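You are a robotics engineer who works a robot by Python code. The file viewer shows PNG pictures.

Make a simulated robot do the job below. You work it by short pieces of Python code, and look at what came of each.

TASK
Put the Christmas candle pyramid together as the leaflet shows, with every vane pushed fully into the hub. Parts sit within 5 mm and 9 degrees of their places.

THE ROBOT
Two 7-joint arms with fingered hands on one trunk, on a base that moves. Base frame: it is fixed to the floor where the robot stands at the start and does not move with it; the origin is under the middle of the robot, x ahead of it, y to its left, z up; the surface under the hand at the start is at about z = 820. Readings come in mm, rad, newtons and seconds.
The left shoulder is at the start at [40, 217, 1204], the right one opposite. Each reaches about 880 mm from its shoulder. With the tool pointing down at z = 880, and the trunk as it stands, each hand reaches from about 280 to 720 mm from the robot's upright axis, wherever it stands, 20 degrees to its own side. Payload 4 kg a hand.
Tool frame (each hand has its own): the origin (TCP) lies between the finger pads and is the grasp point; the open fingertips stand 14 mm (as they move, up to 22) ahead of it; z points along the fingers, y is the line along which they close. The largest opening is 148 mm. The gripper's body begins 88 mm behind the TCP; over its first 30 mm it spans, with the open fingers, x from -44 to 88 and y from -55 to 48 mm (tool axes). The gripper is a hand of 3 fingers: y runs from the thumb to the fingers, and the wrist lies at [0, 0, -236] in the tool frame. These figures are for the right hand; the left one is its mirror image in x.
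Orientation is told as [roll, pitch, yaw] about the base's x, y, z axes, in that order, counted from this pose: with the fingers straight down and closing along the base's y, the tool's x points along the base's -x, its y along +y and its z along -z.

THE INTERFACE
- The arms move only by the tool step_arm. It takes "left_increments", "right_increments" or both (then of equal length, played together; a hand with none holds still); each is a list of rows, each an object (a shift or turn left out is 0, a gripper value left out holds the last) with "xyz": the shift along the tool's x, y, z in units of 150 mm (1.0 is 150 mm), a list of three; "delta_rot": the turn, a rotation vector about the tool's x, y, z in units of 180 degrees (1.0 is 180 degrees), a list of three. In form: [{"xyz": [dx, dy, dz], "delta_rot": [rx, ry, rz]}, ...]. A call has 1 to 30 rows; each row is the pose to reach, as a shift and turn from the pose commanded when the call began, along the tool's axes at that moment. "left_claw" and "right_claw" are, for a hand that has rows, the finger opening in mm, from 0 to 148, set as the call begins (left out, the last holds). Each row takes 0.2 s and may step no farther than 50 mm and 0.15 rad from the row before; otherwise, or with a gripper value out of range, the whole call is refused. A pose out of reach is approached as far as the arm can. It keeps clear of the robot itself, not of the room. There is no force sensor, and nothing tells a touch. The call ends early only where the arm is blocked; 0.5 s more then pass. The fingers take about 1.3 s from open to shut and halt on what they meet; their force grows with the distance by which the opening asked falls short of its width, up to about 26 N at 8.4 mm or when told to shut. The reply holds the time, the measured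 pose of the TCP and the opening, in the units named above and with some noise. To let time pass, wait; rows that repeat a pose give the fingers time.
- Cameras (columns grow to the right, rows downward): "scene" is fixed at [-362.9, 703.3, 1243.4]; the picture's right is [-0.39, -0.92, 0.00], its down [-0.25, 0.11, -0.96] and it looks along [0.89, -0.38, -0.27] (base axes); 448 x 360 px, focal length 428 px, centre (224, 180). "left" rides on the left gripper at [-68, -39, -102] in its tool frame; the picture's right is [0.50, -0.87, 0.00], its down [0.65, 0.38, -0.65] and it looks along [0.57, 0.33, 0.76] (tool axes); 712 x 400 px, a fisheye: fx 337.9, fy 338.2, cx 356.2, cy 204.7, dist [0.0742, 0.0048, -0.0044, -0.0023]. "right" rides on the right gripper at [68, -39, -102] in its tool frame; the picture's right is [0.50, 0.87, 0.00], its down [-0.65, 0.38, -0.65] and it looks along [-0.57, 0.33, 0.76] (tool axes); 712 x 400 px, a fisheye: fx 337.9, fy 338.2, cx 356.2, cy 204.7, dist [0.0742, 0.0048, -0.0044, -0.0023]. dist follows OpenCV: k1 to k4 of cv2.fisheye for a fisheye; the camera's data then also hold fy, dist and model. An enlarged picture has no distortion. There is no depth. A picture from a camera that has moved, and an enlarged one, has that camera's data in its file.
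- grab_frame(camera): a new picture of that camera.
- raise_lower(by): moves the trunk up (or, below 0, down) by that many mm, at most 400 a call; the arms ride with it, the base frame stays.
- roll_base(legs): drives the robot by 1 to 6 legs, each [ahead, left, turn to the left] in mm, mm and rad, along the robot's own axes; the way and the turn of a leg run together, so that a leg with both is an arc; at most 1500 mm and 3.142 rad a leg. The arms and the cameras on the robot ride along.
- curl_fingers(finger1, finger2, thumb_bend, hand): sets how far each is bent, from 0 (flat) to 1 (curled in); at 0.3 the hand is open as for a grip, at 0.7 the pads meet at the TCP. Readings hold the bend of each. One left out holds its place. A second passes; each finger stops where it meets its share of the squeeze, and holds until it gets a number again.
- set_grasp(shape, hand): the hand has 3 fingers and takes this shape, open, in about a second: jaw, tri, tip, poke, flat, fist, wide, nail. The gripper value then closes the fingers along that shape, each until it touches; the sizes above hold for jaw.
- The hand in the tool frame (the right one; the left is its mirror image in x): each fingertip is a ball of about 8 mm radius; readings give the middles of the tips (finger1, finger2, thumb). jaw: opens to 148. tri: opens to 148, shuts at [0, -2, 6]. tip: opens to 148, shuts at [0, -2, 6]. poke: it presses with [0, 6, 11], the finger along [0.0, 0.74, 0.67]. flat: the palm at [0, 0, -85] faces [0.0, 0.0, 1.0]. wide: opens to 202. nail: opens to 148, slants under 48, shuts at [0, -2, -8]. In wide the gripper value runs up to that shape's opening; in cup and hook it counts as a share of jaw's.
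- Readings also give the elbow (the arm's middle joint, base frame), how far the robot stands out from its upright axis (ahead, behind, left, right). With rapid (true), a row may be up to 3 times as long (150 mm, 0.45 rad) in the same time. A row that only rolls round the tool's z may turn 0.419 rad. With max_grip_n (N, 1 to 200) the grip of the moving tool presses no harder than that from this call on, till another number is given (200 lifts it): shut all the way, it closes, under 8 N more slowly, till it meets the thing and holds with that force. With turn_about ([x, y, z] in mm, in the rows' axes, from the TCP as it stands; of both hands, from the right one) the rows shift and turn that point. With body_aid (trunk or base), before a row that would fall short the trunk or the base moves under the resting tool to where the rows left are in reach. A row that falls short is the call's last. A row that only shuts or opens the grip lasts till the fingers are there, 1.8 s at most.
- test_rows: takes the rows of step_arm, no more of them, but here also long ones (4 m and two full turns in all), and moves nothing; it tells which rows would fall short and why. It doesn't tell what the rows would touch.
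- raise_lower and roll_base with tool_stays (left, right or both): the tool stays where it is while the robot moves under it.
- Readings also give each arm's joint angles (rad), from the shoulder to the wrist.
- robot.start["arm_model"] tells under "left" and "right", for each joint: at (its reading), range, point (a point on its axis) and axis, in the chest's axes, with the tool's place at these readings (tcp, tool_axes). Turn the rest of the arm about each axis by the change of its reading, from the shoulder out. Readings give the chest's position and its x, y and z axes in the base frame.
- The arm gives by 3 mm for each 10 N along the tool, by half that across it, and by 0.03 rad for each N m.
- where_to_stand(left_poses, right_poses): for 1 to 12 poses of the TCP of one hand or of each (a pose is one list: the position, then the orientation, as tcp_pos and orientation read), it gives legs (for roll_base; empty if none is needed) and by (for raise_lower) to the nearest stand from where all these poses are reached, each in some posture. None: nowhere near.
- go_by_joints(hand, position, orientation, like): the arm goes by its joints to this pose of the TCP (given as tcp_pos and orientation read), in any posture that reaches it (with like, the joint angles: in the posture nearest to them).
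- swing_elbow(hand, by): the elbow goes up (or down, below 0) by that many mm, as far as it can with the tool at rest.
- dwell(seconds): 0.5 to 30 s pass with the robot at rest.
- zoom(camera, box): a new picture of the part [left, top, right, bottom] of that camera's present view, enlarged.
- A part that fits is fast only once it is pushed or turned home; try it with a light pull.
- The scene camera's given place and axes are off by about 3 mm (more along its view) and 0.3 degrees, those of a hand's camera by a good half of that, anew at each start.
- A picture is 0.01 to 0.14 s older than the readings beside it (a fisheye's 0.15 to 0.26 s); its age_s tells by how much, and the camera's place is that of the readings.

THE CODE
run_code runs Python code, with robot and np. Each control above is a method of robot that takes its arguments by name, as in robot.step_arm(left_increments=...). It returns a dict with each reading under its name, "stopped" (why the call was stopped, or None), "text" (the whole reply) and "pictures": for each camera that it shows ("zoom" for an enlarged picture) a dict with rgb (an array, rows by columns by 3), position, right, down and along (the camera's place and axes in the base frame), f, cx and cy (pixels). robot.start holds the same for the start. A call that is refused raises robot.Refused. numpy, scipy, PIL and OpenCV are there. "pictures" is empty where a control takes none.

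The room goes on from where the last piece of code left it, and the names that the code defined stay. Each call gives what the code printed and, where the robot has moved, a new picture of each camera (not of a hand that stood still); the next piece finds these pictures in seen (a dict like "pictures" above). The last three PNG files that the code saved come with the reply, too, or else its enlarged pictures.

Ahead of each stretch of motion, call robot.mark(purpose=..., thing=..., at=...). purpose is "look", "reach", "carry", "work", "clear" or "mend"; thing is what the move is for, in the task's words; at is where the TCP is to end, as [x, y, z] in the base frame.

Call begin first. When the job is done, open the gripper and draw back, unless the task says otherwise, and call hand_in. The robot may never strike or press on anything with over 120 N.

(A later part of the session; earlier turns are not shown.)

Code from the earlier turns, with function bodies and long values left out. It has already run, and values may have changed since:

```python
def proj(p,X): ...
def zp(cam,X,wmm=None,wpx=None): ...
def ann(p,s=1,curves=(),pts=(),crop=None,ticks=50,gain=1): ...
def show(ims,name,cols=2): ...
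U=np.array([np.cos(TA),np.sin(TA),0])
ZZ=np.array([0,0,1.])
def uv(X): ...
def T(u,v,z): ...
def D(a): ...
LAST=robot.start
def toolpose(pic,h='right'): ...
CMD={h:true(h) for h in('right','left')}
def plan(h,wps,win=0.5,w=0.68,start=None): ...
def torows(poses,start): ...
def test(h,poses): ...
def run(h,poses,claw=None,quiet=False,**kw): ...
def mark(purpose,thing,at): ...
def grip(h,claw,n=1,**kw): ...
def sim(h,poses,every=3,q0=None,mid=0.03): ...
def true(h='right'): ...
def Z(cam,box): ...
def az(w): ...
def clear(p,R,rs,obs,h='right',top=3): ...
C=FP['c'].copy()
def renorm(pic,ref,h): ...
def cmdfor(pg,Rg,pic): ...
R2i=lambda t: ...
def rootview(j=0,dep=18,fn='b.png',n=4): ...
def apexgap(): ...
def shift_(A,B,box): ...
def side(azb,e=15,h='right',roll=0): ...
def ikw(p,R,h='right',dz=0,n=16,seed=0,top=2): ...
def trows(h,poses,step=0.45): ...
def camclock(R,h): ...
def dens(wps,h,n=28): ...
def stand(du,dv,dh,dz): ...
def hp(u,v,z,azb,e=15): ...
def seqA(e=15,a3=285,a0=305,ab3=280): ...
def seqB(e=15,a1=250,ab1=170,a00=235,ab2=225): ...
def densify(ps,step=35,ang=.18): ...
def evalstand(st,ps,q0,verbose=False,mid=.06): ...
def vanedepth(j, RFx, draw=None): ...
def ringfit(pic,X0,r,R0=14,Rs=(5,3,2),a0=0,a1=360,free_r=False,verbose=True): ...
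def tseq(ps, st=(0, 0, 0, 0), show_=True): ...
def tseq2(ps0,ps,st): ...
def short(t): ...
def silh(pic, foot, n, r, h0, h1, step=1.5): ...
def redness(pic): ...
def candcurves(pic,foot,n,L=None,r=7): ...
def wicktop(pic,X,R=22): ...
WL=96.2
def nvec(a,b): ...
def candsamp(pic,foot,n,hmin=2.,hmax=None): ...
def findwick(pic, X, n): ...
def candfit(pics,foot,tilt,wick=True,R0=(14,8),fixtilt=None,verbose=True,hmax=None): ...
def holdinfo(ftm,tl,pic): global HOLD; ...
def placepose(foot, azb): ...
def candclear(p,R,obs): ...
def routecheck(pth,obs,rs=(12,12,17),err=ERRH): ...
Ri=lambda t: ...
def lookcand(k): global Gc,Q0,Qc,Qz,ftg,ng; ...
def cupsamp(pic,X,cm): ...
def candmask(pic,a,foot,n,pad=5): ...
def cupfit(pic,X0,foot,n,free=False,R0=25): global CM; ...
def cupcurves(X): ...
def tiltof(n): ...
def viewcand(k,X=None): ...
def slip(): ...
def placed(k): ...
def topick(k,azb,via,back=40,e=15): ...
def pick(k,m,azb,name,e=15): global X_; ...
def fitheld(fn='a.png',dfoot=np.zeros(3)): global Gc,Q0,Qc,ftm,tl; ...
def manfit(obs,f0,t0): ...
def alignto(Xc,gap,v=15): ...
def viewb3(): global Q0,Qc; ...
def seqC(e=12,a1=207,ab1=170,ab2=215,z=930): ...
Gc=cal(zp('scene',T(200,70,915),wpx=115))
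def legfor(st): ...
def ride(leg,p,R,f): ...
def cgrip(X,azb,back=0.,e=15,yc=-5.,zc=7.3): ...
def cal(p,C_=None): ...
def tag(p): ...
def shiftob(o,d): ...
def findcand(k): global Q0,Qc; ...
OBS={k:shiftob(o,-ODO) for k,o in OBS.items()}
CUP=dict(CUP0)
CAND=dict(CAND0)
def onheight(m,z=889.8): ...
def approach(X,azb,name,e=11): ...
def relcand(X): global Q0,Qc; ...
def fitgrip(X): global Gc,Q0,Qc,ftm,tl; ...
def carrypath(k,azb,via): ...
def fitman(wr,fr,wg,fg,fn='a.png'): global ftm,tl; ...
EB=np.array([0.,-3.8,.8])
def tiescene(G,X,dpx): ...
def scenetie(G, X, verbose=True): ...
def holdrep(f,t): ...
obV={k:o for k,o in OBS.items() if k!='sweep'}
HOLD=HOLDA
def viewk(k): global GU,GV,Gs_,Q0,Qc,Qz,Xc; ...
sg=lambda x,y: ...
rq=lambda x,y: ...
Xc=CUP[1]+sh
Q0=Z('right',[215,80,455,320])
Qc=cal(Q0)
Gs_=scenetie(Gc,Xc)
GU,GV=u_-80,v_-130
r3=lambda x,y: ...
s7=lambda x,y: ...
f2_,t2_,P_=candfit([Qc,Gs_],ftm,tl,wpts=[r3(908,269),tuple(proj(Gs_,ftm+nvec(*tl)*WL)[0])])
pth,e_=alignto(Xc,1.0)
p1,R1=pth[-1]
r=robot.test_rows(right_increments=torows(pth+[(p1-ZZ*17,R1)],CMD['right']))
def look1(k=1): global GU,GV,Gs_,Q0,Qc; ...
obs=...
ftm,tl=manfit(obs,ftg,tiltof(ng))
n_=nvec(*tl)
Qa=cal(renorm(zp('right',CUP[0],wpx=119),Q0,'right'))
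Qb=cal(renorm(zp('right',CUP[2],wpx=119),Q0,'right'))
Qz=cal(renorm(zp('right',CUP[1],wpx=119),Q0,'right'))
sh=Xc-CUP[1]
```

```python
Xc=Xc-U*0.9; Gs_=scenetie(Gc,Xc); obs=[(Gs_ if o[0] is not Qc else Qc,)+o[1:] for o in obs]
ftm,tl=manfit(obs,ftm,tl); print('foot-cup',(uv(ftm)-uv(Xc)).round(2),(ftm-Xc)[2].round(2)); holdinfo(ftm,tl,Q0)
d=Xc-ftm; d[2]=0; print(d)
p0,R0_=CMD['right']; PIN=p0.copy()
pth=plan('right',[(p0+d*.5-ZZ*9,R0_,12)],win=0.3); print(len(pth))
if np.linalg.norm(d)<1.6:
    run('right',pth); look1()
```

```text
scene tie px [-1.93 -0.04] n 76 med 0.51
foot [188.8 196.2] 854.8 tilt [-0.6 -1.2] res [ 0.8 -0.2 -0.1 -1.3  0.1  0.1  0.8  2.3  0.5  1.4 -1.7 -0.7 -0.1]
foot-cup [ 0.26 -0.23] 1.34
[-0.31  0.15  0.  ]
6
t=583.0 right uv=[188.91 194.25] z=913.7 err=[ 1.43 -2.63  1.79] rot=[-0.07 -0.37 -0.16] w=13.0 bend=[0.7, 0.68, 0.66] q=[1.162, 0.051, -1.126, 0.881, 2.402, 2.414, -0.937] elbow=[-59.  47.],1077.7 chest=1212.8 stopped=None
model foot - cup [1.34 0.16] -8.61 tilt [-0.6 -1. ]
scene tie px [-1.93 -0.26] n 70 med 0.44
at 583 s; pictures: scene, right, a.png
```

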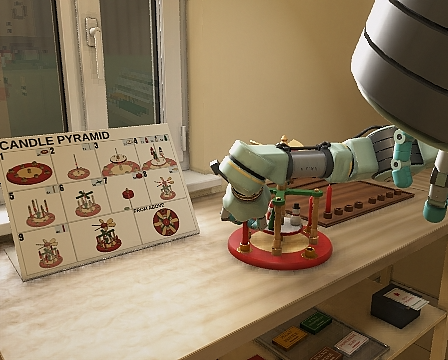

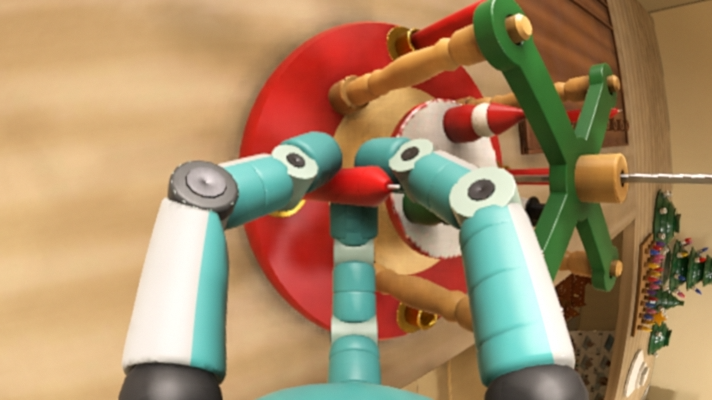

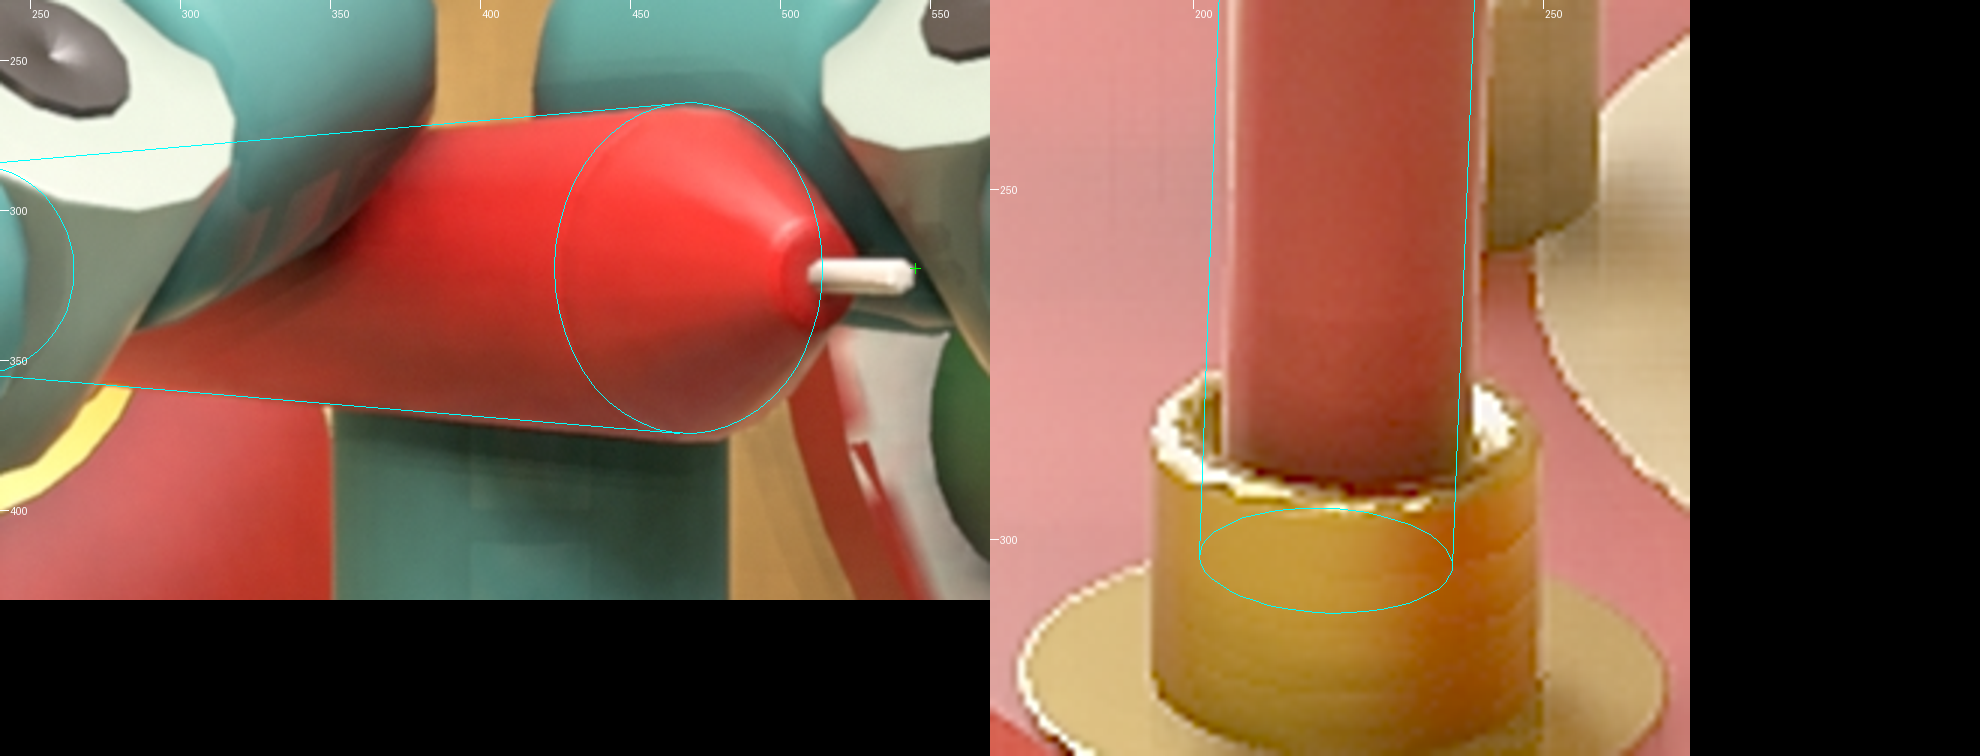

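```python
p0,R0_=CMD['right']
robot.mark(purpose='work',thing='third candle pushed down in its holder',at=[float(x) for x in p0-ZZ*8])
run('right',plan('right',[(p0-ZZ*8,R0_,10)],win=0.3)); look1()
```

```text
t=584.4 right uv=[189.24 193.45] z=905.5 err=[ 1.94 -3.33  1.58] rot=[-0.01 -0.34 -0.21] w=13.0 bend=[0.7, 0.68, 0.66] q=[1.147, 0.04, -1.107, 0.86, 2.4, 2.379, -0.918] elbow=[-65.  46.],1078.6 chest=1212.8 stopped=None
model foot - cup [ 1.23 -0.19] -15.64 tilt [-0.6 -1.1]
scene tie px [-1.93 -0.09] n 74 med 0.44
at 584 s; pictures: scene, right, a.png
```

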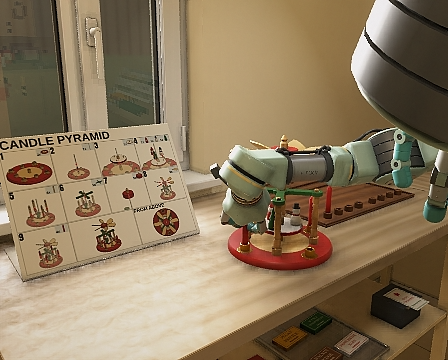

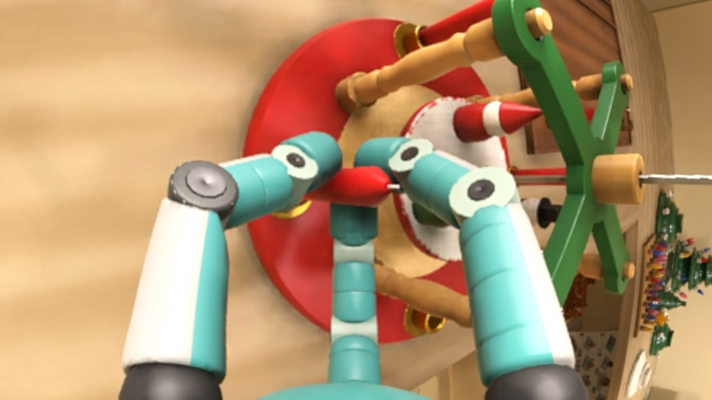

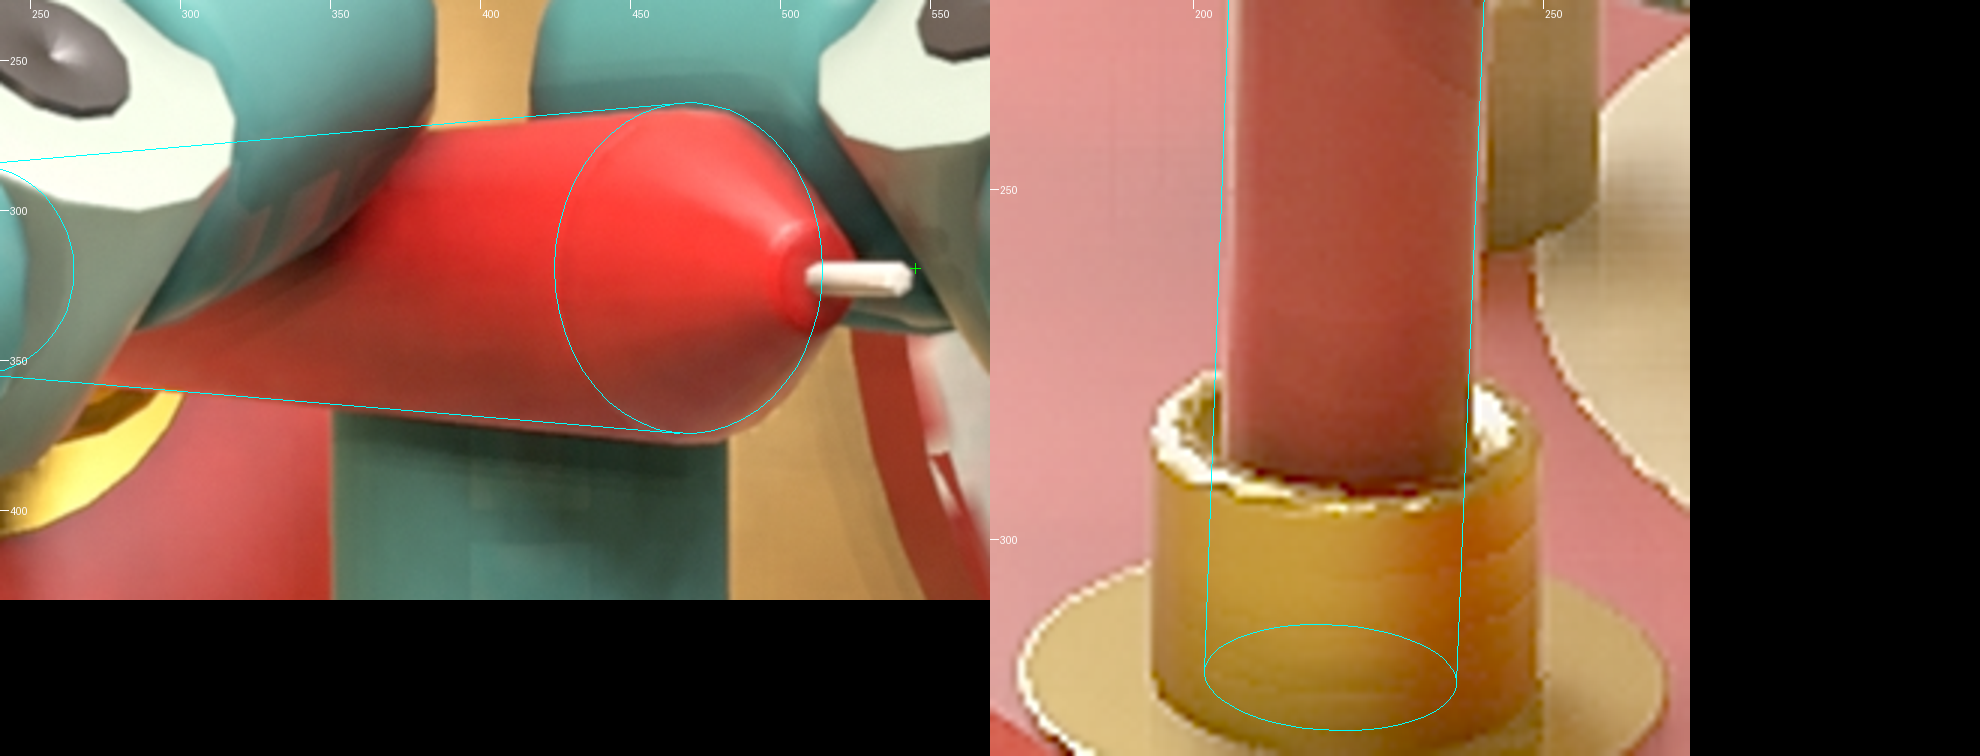

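```python
p0,R0_=CMD['right']; z_before=toolpose(Q0)[0]-p0
run('right',[(p0-ZZ*.8,R0_),(p0-ZZ*1.6,R0_)]); look1(); print(z_before,toolpose(Q0)[0]-CMD['right'][0])
print(OBS.keys())
```

```text
t=585.2 right uv=[188.39 193.97] z=906.1 err=[ 0.99 -3.03  3.75] rot=[ 0.05 -0.36 -0.15] w=13.0 bend=[0.7, 0.68, 0.66] q=[1.145, 0.038, -1.107, 0.86, 2.398, 2.377, -0.916] elbow=[-62.  46.],1074.7 chest=1212.8 stopped=None
model foot - cup [0.83 0.57] -15.98 tilt [-0.6 -1.2]
scene tie px [-1.81 -0.14] n 72 med 0.47
[ 1.72 -3.24  2.06] [ 1.11 -2.66  3.32]
dict_keys(['V0', 'V1', 'V2', 'V3', 'V4', 'V5', 'hub', 'knob', 'shaft', 'boss', 'plate', 'santa', 'snow', 'tree', 'treetip', 'tree2', 'w0', 'b0', 'w1', 'b1', 'w2', 'b2', 'w3', 'b3', 'post2', 'ten2', 'post1', 'ten1', 'post3', 'ten3', 'post0', 'ten0', 'xboss', 'xarm40', 'xarm130', 'floor', 'cand0', 'wick0', 'ccup0', 'pcup0', 'ccup1', 'pcup1', 'ccup2', 'pcup2', 'ccup3', 'pcup3', 'pc0', 'pc3', 'pc3t', 'sweep'])
at 585 s; pictures: scene, a.png
```

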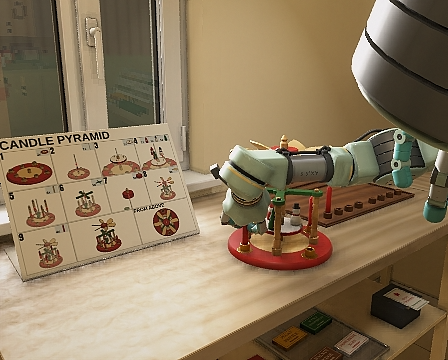

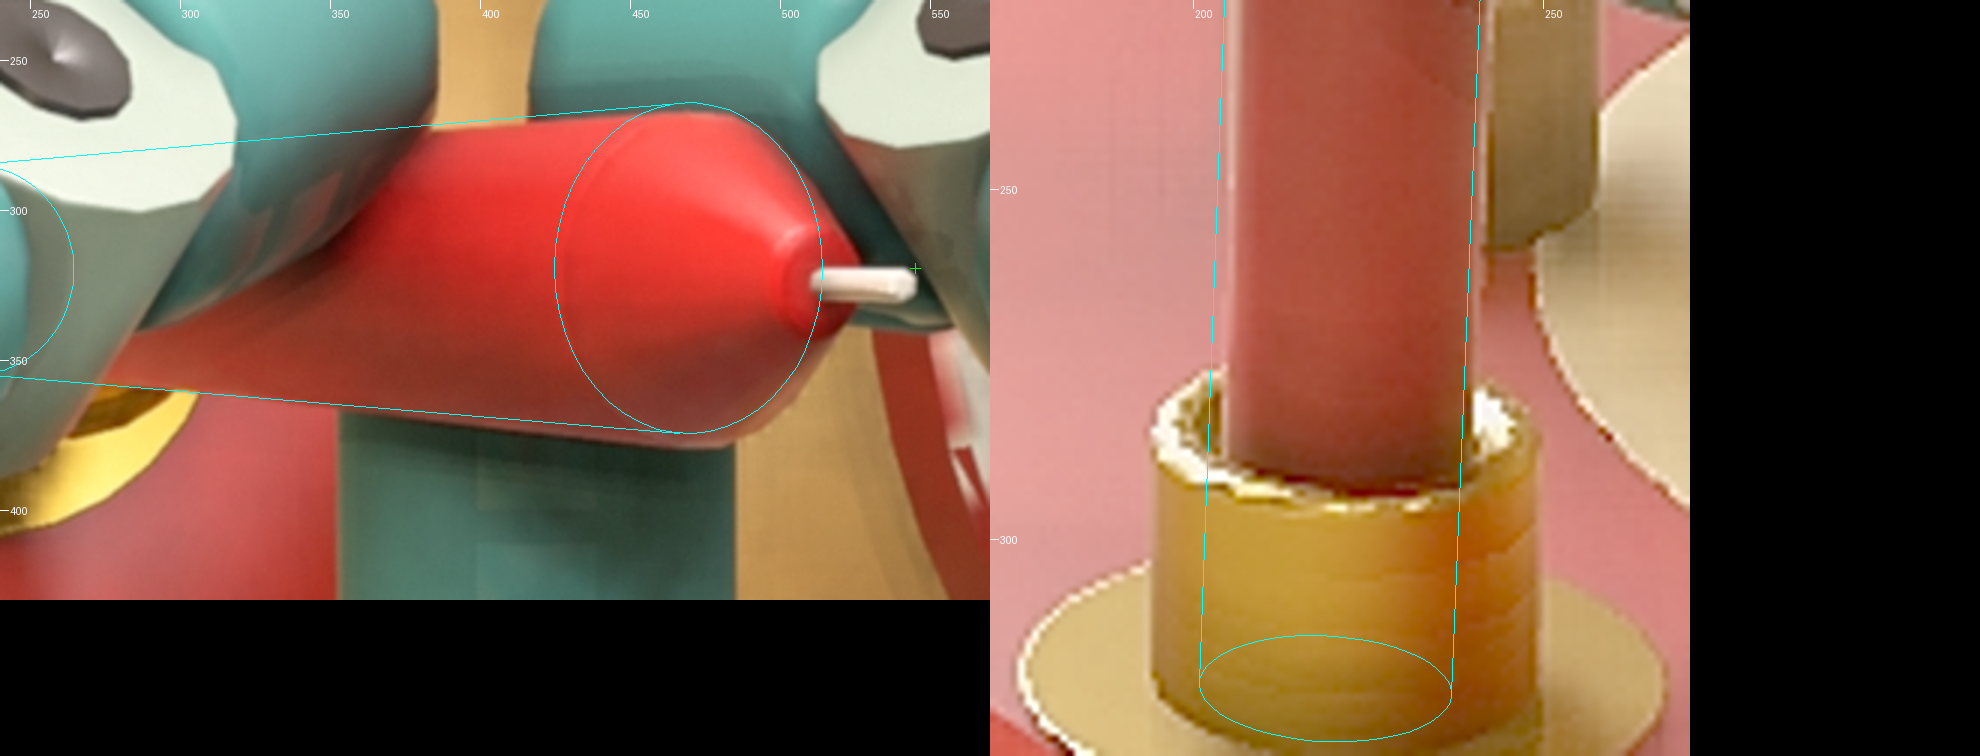

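```python
OBS['pc1']=('cyl',Xc[:2],7.2,838.,921.); OBS['pc1t']=('cyl',Xc[:2],3.,921.,935.5); obV={k:v for k,v in OBS.items() if k!='sweep'}
pt,Rt=toolpose(Q0); e_=pt-CMD['right'][0]; azb=az(-Rt[:,2]); print(azb,e_)
for claw in (44,52,60,70):
    r_=8+claw/2; print('claw',claw,clear(pt,Rt,r_,obV,top=3))
    best=[]
    for da in (-20,-10,0,10,20):
        for el in (20,30,40,50,60,70):
            d=np.cos(np.radians(el))*D(azb+da)+np.sin(np.radians(el))*ZZ
            w={}
            for s in (5,10,15,20,25,30,35,40):
                for c_,k,l in clear(pt+d*s,Rt,r_,obV,top=4):
                    if k not in w or c_<w[k][0]: w[k]=(c_,k,l,s)
            ws=sorted(w.values()); best.append((ws[0][0],da,el,ws[:3]))
    for b in sorted(best,reverse=True)[:3]: print('  ',b)
```

```text
139.4755028071353 [ 1.11 -2.66  3.32]
claw 44 [(8.3, 'pc1', 'f2t'), (9.0, 'pc1t', 'f1d'), (21.4, 'post2', 'f2m')]
   (8.0, 10, 60, [(8.0, 'pc1t', 'f1d', 10), (8.6, 'V1', 'f1p', 40), (9.6, 'pc1', 'f2t', 5)])
   (7.8, -20, 70, [(7.8, 'V1', 'f1p', 40), (8.3, 'pc1', 'f2t', 5), (8.6, 'pc1t', 'f1d', 10)])
   (7.6, 20, 60, [(7.6, 'V1', 'f1p', 40), (8.6, 'pc1t', 'f1d', 10), (9.6, 'pc1', 'tht', 20)])
claw 52 [(11.6, 'pc1', 'f2t'), (11.6, 'pc1t', 'f1d'), (19.9, 'post2', 'f2m')]
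   (10.7, 20, 50, [(10.7, 'pc1t', 'f1d', 10), (12.9, 'V1', 'f1p', 40), (13.3, 'pc1', 'f1t', 5)])
   (10.0, -10, 60, [(10.0, 'pc1t', 'f1t', 20), (10.6, 'V1', 'f1p', 40), (12.2, 'pc1', 'f2t', 5)])
   (9.8, -20, 60, [(9.8, 'pc1t', 'f1t', 20), (11.8, 'pc1', 'f2t', 5), (12.2, 'V1', 'f1p', 40)])
claw 60 [(14.4, 'pc1t', 'f1d'), (14.9, 'pc1', 'f2t'), (18.3, 'post2', 'f2d')]
   (12.6, 10, 50, [(12.6, 'pc1t', 'f1t', 20), (13.2, 'V1', 'f1p', 40), (16.6, 'pc1', 'f1t', 10)])
   (12.4, 20, 50, [(12.4, 'V1', 'f1p', 40), (13.8, 'pc1t', 'f1d', 10), (17.1, 'pc1', 'f1t', 5)])
   (12.4, 20, 40, [(12.4, 'pc1t', 'f1t', 20), (15.9, 'pc1', 'f1t', 10), (17.8, 'post2', 'f2d', 10)])
claw 70 [(16.2, 'post2', 'f2d'), (18.0, 'pc1t', 'f1d'), (19.1, 'pc1', 'f2t')]
   (15.7, 20, 40, [(15.7, 'post2', 'f2d', 5), (16.6, 'pc1t', 'f1t', 20), (18.1, 'V1', 'f1p', 40)])
   (14.7, -20, 50, [(14.7, 'pc1t', 'f1t', 25), (16.4, 'V1', 'f1p', 40), (17.9, 'post2', 'f2d', 5)])
   (14.5, 20, 30, [(14.5, 'pc1t', 'f1t', 25), (15.7, 'post2', 'f2d', 5), (19.1, 'pc1', 'f1t', 15)])
at 585 s; pictures: none, as the robot has not moved
```

```python
p0,R0_=CMD['right']
dW=np.cos(np.radians(42))*D(azb+17)+np.sin(np.radians(42))*ZZ
XG0=np.r_[CAND[0][:2],885.]
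pg,Rg=cgrip(XG0,205,e=13,zc=5.7); ph=pg-Rg[:,2]*42+ZZ*4-EB
def route0():
    w=[(p0+dW*3,R0_,12),(p0+dW*34,R0_,70),(T(112,240,940),side(158,33),130,.6),(T(35,200,938),side(188,22),190,.6),(T(12,50,935),side(210,16),210,.6),(T(95,-140,925),side(207,14),210,.6),(ph,Rg,120,.6)]
    return plan('right',w,win=0.5)
pth=route0()
obS=dict(obV)
routecheck(pth,obV,rs=(41,41,41),err=np.array([1,-3,1.5])); routecheck(pth[7:],OBS,rs=(41,41,41),err=np.array([1,-3,1.5]))
test('right',pth); sim('right',pth,every=3)
print(EB, CAND[0], uv(ph), ph[2])
```

```text
27 rows; hand [(13.2, 'pc1t', 'f1t', 4), (16.4, 'post2', 'f2d', 2), (17.9, 'pc1', 'f1t', 2), (22.1, 'ccup1', 'f2t', 26)] candle (999,)
20 rows; hand [(15.4, 'sweep', 'f1p', 0), (19.2, 'pc1t', 'f1t', 0), (19.4, 'xarm130', 'f1m', 0), (21.4, 'post2', 'f1d', 0)] candle (999,)
27 rows: every row is in reach
right fingertips at the last pose, as now bent (base frame): [[529.0, -34.0, 907.0], [526.0, -39.0, 889.0], [516.0, -21.0, 899.0]]
0 [188. 197.] 903.0 [ 1.14 -0.   -1.05  0.78  2.39  2.3  -0.9 ] e 0.0 elb [-72.  63.] 1074.0 wr [ 55. 311.] 1061.0
3 [172. 204.] 917.0 [ 1.14  0.01 -1.07  0.87  2.31  2.45 -0.99] e 0.0 elb [-70.  60.] 1074.0 wr [ 39. 318.] 1075.0
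6 [123. 231.] 936.0 [ 1.13  0.09 -1.3   1.29  2.12  2.74 -1.  ] e 0.0 elb [-59.  34.] 1065.0 wr [-51. 313.] 1073.0
9 [ 73. 220.] 939.0 [ 1.19  0.25 -1.62  1.76  2.06  2.83 -0.9 ] e 6.5 elb [-30. -14.] 1078.0 wr [-135.  243.] 1047.0
12 [ 32. 172.] 937.0 [ 1.16  0.46 -1.82  2.17  1.9   2.73 -0.83] e 0.0 elb [-15. -90.] 1072.0 wr [-183.  127.] 1022.0
15 [19. 56.] 935.0 [ 1.03  0.95 -1.96  2.46  1.92  2.03 -0.42] e 0.0 elb [ -40. -275.] 1084.0 wr [-182.  -49.] 1002.0
18 [ 58. -56.] 929.0 [ 1.04  1.35 -2.04  2.37  1.94  1.48  0.04] e 0.0 elb [-101. -390.] 1149.0 wr [-142. -164.] 990.0
21 [ 111. -141.] 921.0 [ 1.01  1.53 -1.99  2.15  1.89  1.14  0.44] e 0.0 elb [-141. -429.] 1181.0 wr [ -93. -244.] 977.0
24 [ 175. -156.] 904.0 [ 1.    1.46 -1.91  1.91  1.91  1.    0.63] e 0.0 elb [-123. -413.] 1168.0 wr [ -32. -254.] 957.0
26 [ 193. -159.] 899.0 [ 0.98  1.43 -1.88  1.84  1.91  0.96  0.68] e 0.0 elb [-118. -408.] 1163.0 wr [ -15. -256.] 952.0
[ 0.  -3.8  0.8] [553.57  -1.96 890.  ] [ 192.86 -159.12] 898.9301652922024
at 585 s; pictures: scene
```

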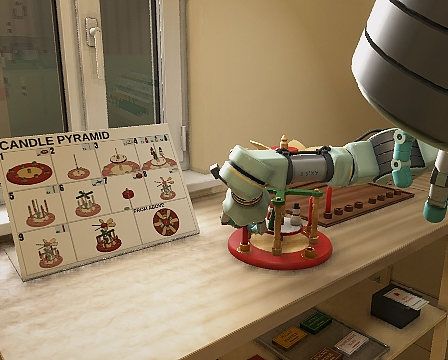

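```python
obP={k:v for k,v in OBS.items() if k not in('cand0','wick0')}
print(clear(pg,Rg,32,obP),clear(pg,Rg,13,obP))
mark('clear','third candle',pth[5][0])
grip('right',66)
print(LAST['right_width'])
if LAST['right_width']>55:
    mark('reach','last candle',pth[-1][0])
    run('right',pth)
```

```text
[(4.7, 'ccup1', 'f2m'), (10.4, 'ccup0', 'f2t'), (17.0, 'floor', 'f2m')] [(16.3, 'ccup1', 'f2m'), (19.7, 'ccup0', 'f2d'), (22.4, 'floor', 'f2m')]
t=586.6 right uv=[189.14 194.3 ] z=903.5 err=[ 1.64 -2.53  1.23] rot=[-0.01 -0.35 -0.19] w=66.4 bend=[0.53, 0.52, 0.52] q=[1.143, 0.038, -1.103, 0.857, 2.4, 2.372, -0.913] elbow=[-64.  50.],1072.9 chest=1212.8 stopped=None
66.4
t=593.2 right uv=[ 192.69 -163.03] z=899.8 err=[ 0.8  -3.84  0.89] rot=[ 0.21  0.12 -0.09] w=66.6 bend=[0.52, 0.52, 0.52] q=[1.148, 1.438, -2.07, 1.854, 1.89, 0.998, 0.693] elbow=[-118. -410.],1171.6 chest=1213.0 stopped=None
at 593 s; pictures: scene, right
```

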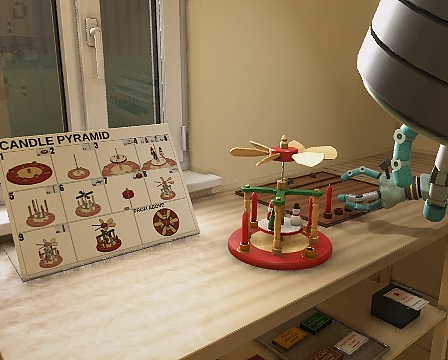

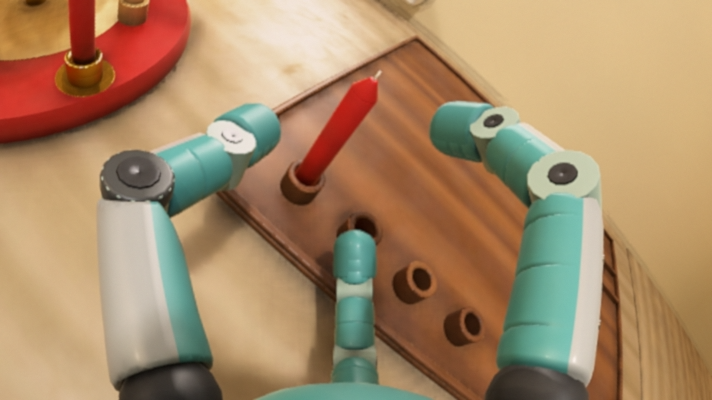

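```python
placed(1)
true('right'); m,cp=findcand(0); X=onheight(m,886.); print(uv(X),X[2],uv(cp))
G=zp('scene',np.r_[C[:2],945.],wpx=150); show([ann(G,2.5,gain=1.2)],'b.png')
```

```text
ring [-1.26  1.03] r 11.6 n 42 med 0.45
foot [ 232.54 -137.44] 825.4 tilt [0.05 0.02] cam [] [(101, 0.16)] sd [0.26 0.13 0.23 0.22 0.06]
cand mid [0.7 1.2] 888.4
[ 235.76 -136.81] 886.0 [ 230.67 -137.6 ]
at 593 s; pictures: a.png, b.png
```

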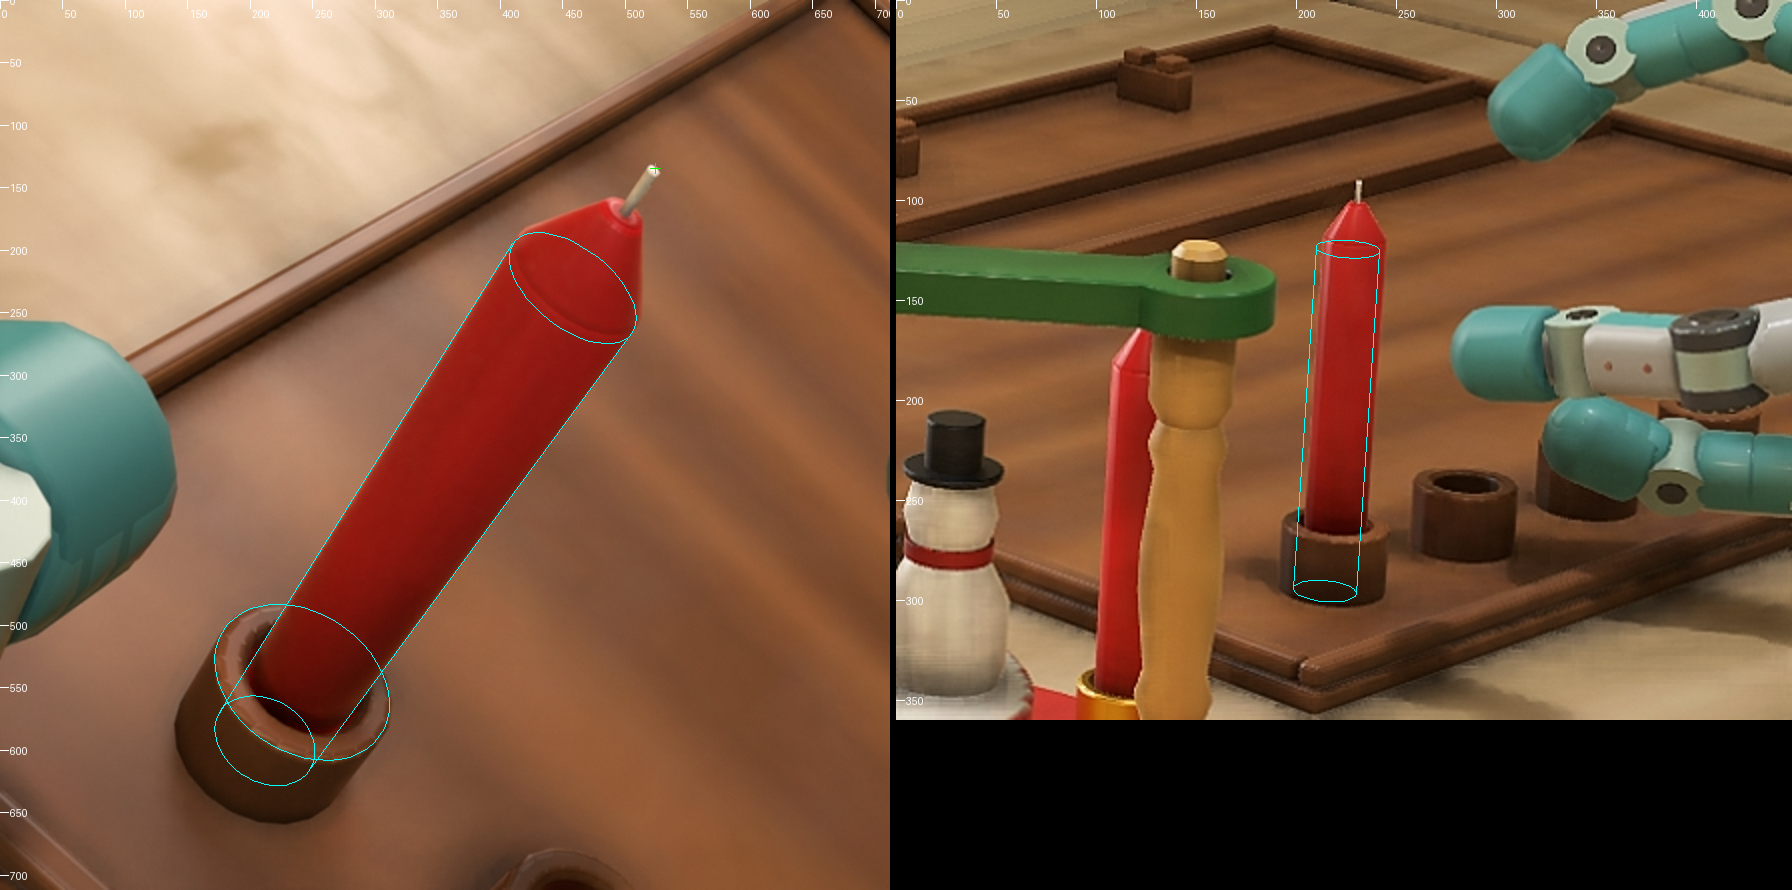

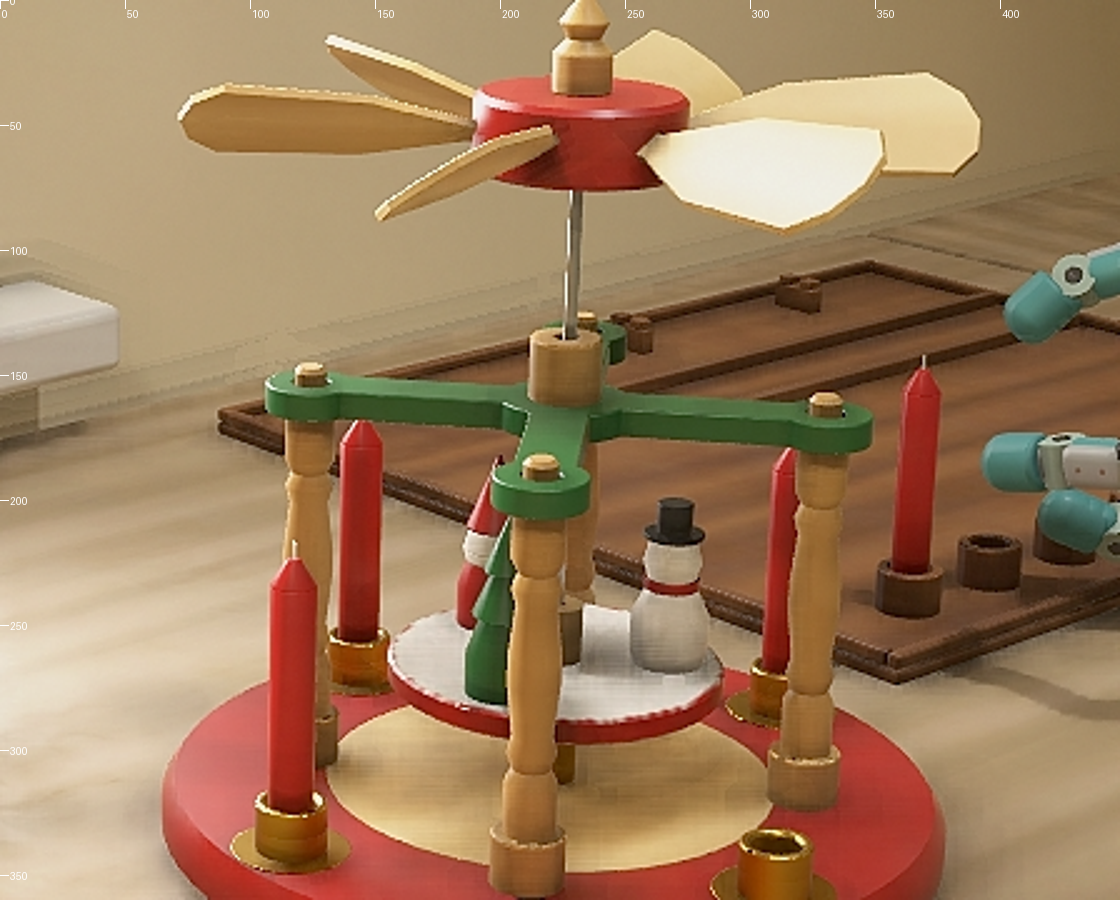

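```python
X=onheight(m); print(uv(X),X[2]); X[2]=888.
pg,Rg=cgrip(X,205,e=13,zc=5.7); p1,R1=cmdfor(pg,Rg,Q0); print(clear(pg,Rg,31,OBS))
mark('reach','last candle',p1); run('right',plan('right',[(p1-Rg[:,2]*14,R1,70),(p1,R1,35)],win=0.3),claw=46)
rel=relcand(np.r_[X[:2],889.8]); print(LAST['right_fingertips'])
```

```text
[ 230.76 -137.77] 889.8
[(4.3, 'cand0', 'f1t'), (8.7, 'ccup1', 'f2m'), (10.3, 'wick0', 'f1t')]
t=594.8 right uv=[ 228.32 -144.5 ] z=889.7 err=[ 0.5  -3.58  1.14] rot=[ 0.27 -0.05 -0.1 ] w=44.6 bend=[0.58, 0.58, 0.58] q=[1.15, 1.342, -2.04, 1.724, 1.93, 0.955, 0.735] elbow=[ -95. -384.],1160.1 chest=1213.0 stopped=None
foot [ 226.81 -137.71] 830.29 tilt [0.25 0.3 ] cam [] [(75, 1.39)] sd [0.2  0.09 0.32 0.22 0.08]
candle in tool [ 0.  -5.   4.8] by map [ 0.7 -4.4  4.3]
[[27.0, 16.4, 6.0], [-26.3, 15.4, 5.3], [-0.1, -30.3, 6.3]]
at 595 s; pictures: scene, right, a.png
```

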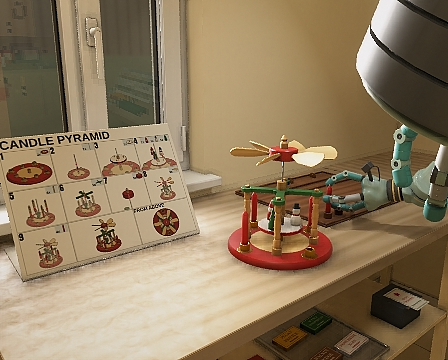

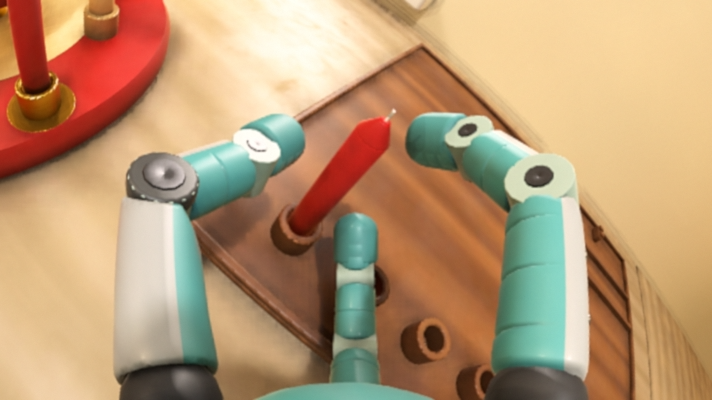

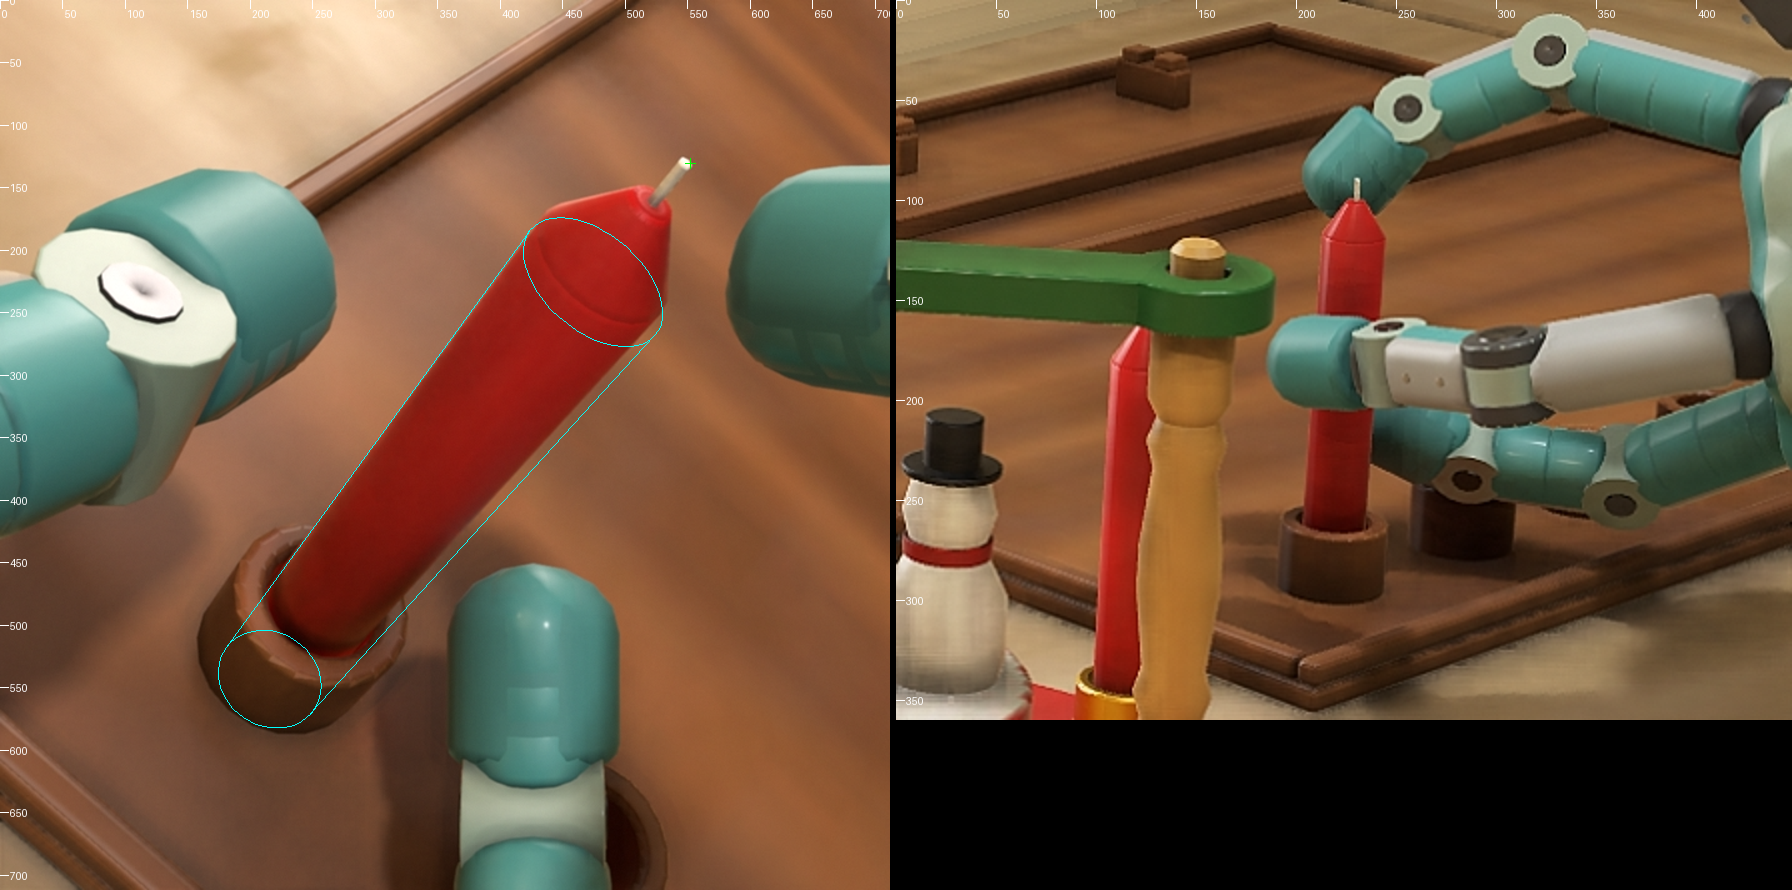

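```python
mark('reach','last candle',CMD['right'][0])
grip('right',0,max_grip_n=8)
print(LAST['right_fingertips'])
true('right'); Q0=Z('right',[215,80,455,320]); Qc=cal(Q0); Gc=cal(zp('scene',X-ZZ*10,wpx=74))
ft0=np.r_[X[:2],826.8]
show([ann(Qc,1.25,candcurves(Qc,ft0,ZZ),pts=[ft0+ZZ*WL]),ann(Gc,2,candcurves(Gc,ft0,ZZ))],'a.png')
OBS.pop('cand0'); OBS.pop('wick0'); obV={k:v for k,v in OBS.items() if k!='sweep'}
holdinfo(ft0,np.zeros(2),Q0); print(HOLD)
p0,R0_=CMD['right']; e_=toolpose(Q0)[0]-p0
AZ2=197
ph2,Rh2=placepose(CUP[2]+ZZ*16+D(AZ2)*22,AZ2)
w=[(p0+ZZ*6,R0_,20),(p0+ZZ*36,R0_,60),(T(110,-120,930),side(207,13),200),(T(32,-10,934),side(205,13),200),(T(36,62,934),side(200,13),160),(ph2-EB,Rh2,90)]
pth=plan('right',w,win=0.5); routecheck(pth,OBS,rs=(9,12,14),err=EB); test('right',pth); print(uv(ph2),ph2[2])
```

```text
t=596.6 right uv=[ 228.24 -144.55] z=889.8 err=[ 0.43 -3.64  1.22] rot=[ 0.23 -0.02 -0.09] w=16.9 bend=[0.69, 0.69, 0.66] q=[1.15, 1.342, -2.04, 1.724, 1.93, 0.953, 0.733] elbow=[ -95. -384.],1160.1 chest=1213.0 stopped=None
[[9.3, 7.9, 2.7], [-9.1, 7.0, 3.5], [-0.8, -12.9, 5.2]]
(array([-60.74,  -4.48,  18.28]), array([ 0.98,  0.  , -0.22]))
18 rows; hand [(20.5, 'ccup1', 'f2m', 0), (23.3, 'ccup0', 'f2d', 0), (26.4, 'floor', 'f2m', 0), (40.2, 'sweep', 'f1m', 17)] candle (-15.2, 'ccup0', 1)
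18 rows: every row is in reach
right fingertips at the last pose, as now bent (base frame): [[337.0, 175.0, 942.0], [333.0, 175.0, 924.0], [326.0, 193.0, 932.0]]
[57.34 93.19] 932.786887498314
at 597 s; pictures: scene, right, a.png
```

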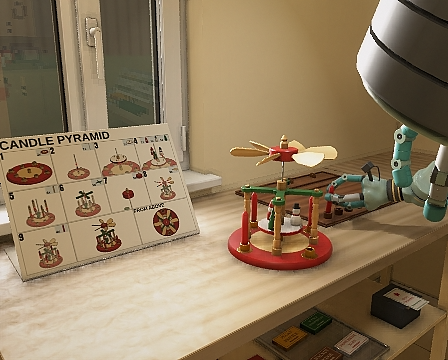

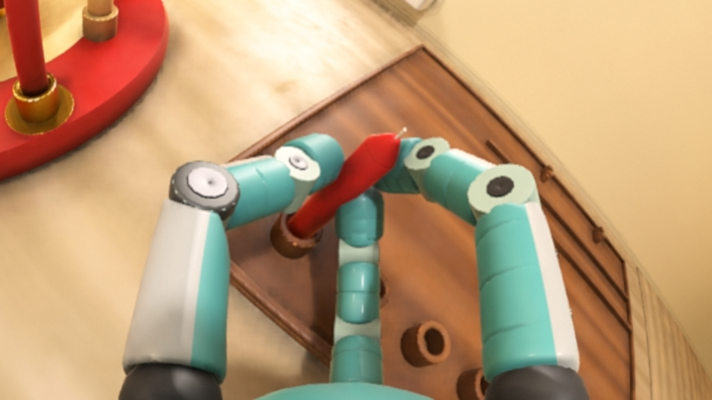

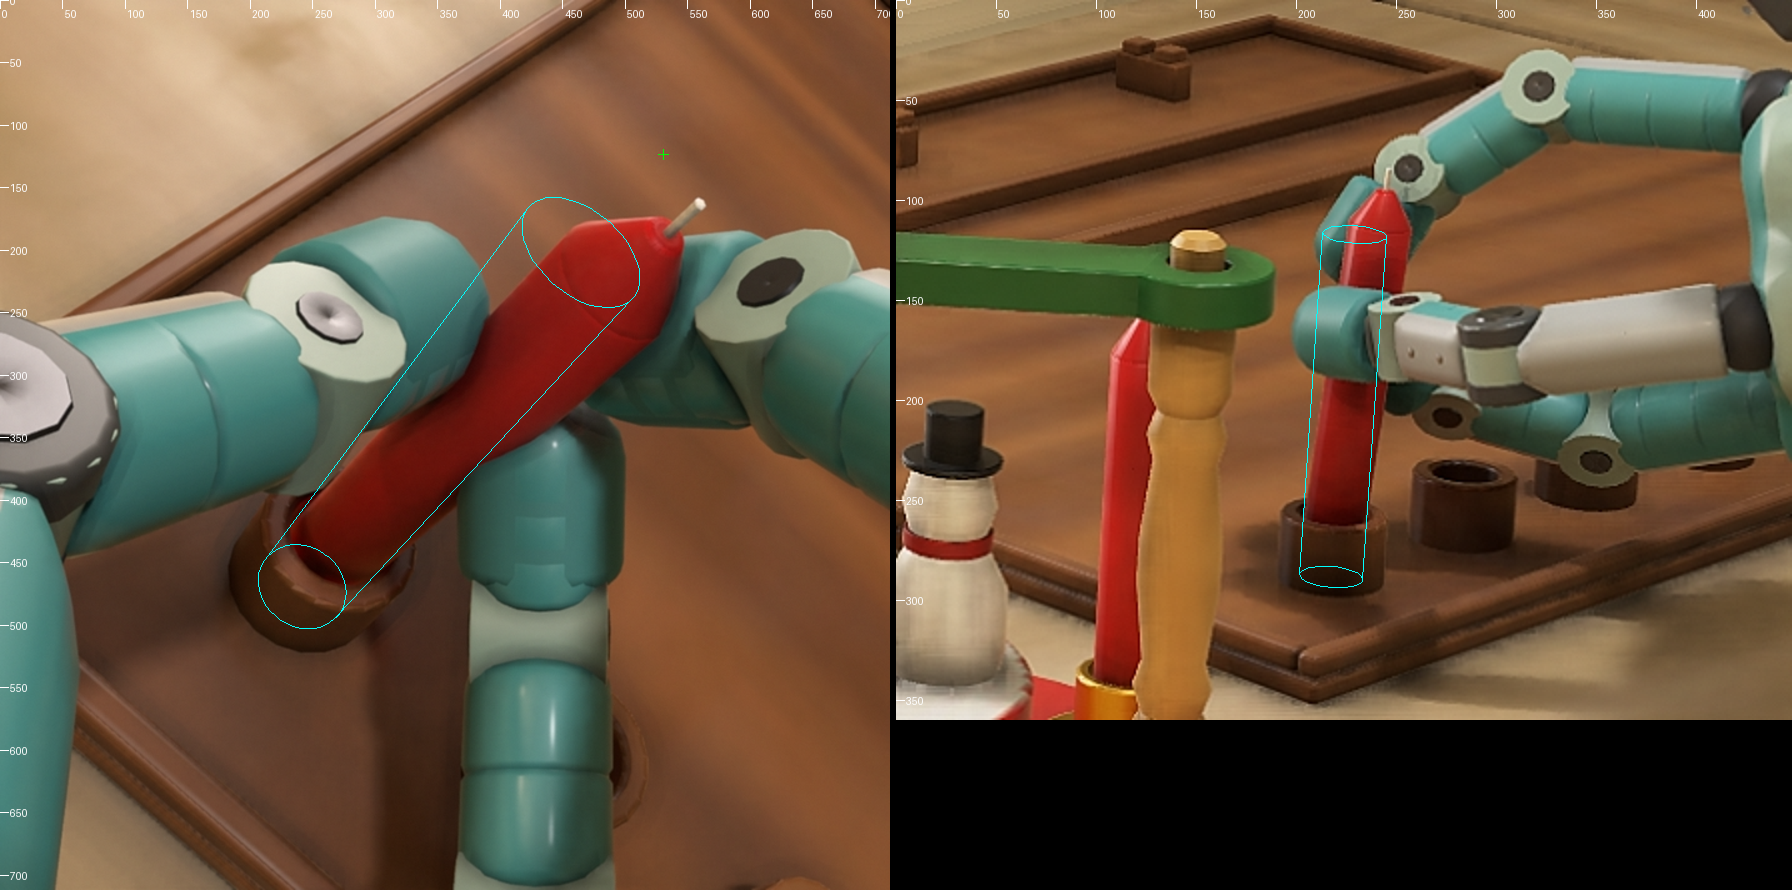

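```python
s2=lambda x,y:((x-896)/2,y/2)
fitman(rq(700,204),(240,470),s2(1390,171),(217,290)); print(uv(ftm)-uv(ft0),ftm[2])
```

```text
len 97.9 tilt [-2.3 -3.4]
foot [ 232.8  -136.92] 827.28 tilt [-2.32 -3.92] cam [-1.44  0.61] [(69, 0.52), (87, 0.55)] sd [0.2  0.08 0.31 0.17 0.05]
foot [ 234.37 -136.99] 827.09 tilt [-2.91 -3.85] cam [-2.31  0.53] [(70, 0.73), (85, 0.66)] sd [0.27 0.08 0.3  0.18 0.05]
foot in tool [-59.67  -3.66  21.73] axis [ 0.96  0.04 -0.29] e 17.0 at x=0 [ 0.   -1.13  3.45]
tip along 71.9 off [0.3 8.7 2. ] 8.9
tip along 54.1 off [-1.1  8.5 -2.4] 8.9
tip along 60.7 off [  0.9 -11.7   1.2] 11.8
[3.61 0.78] 827.0870354799553
at 597 s; pictures: a.png
```

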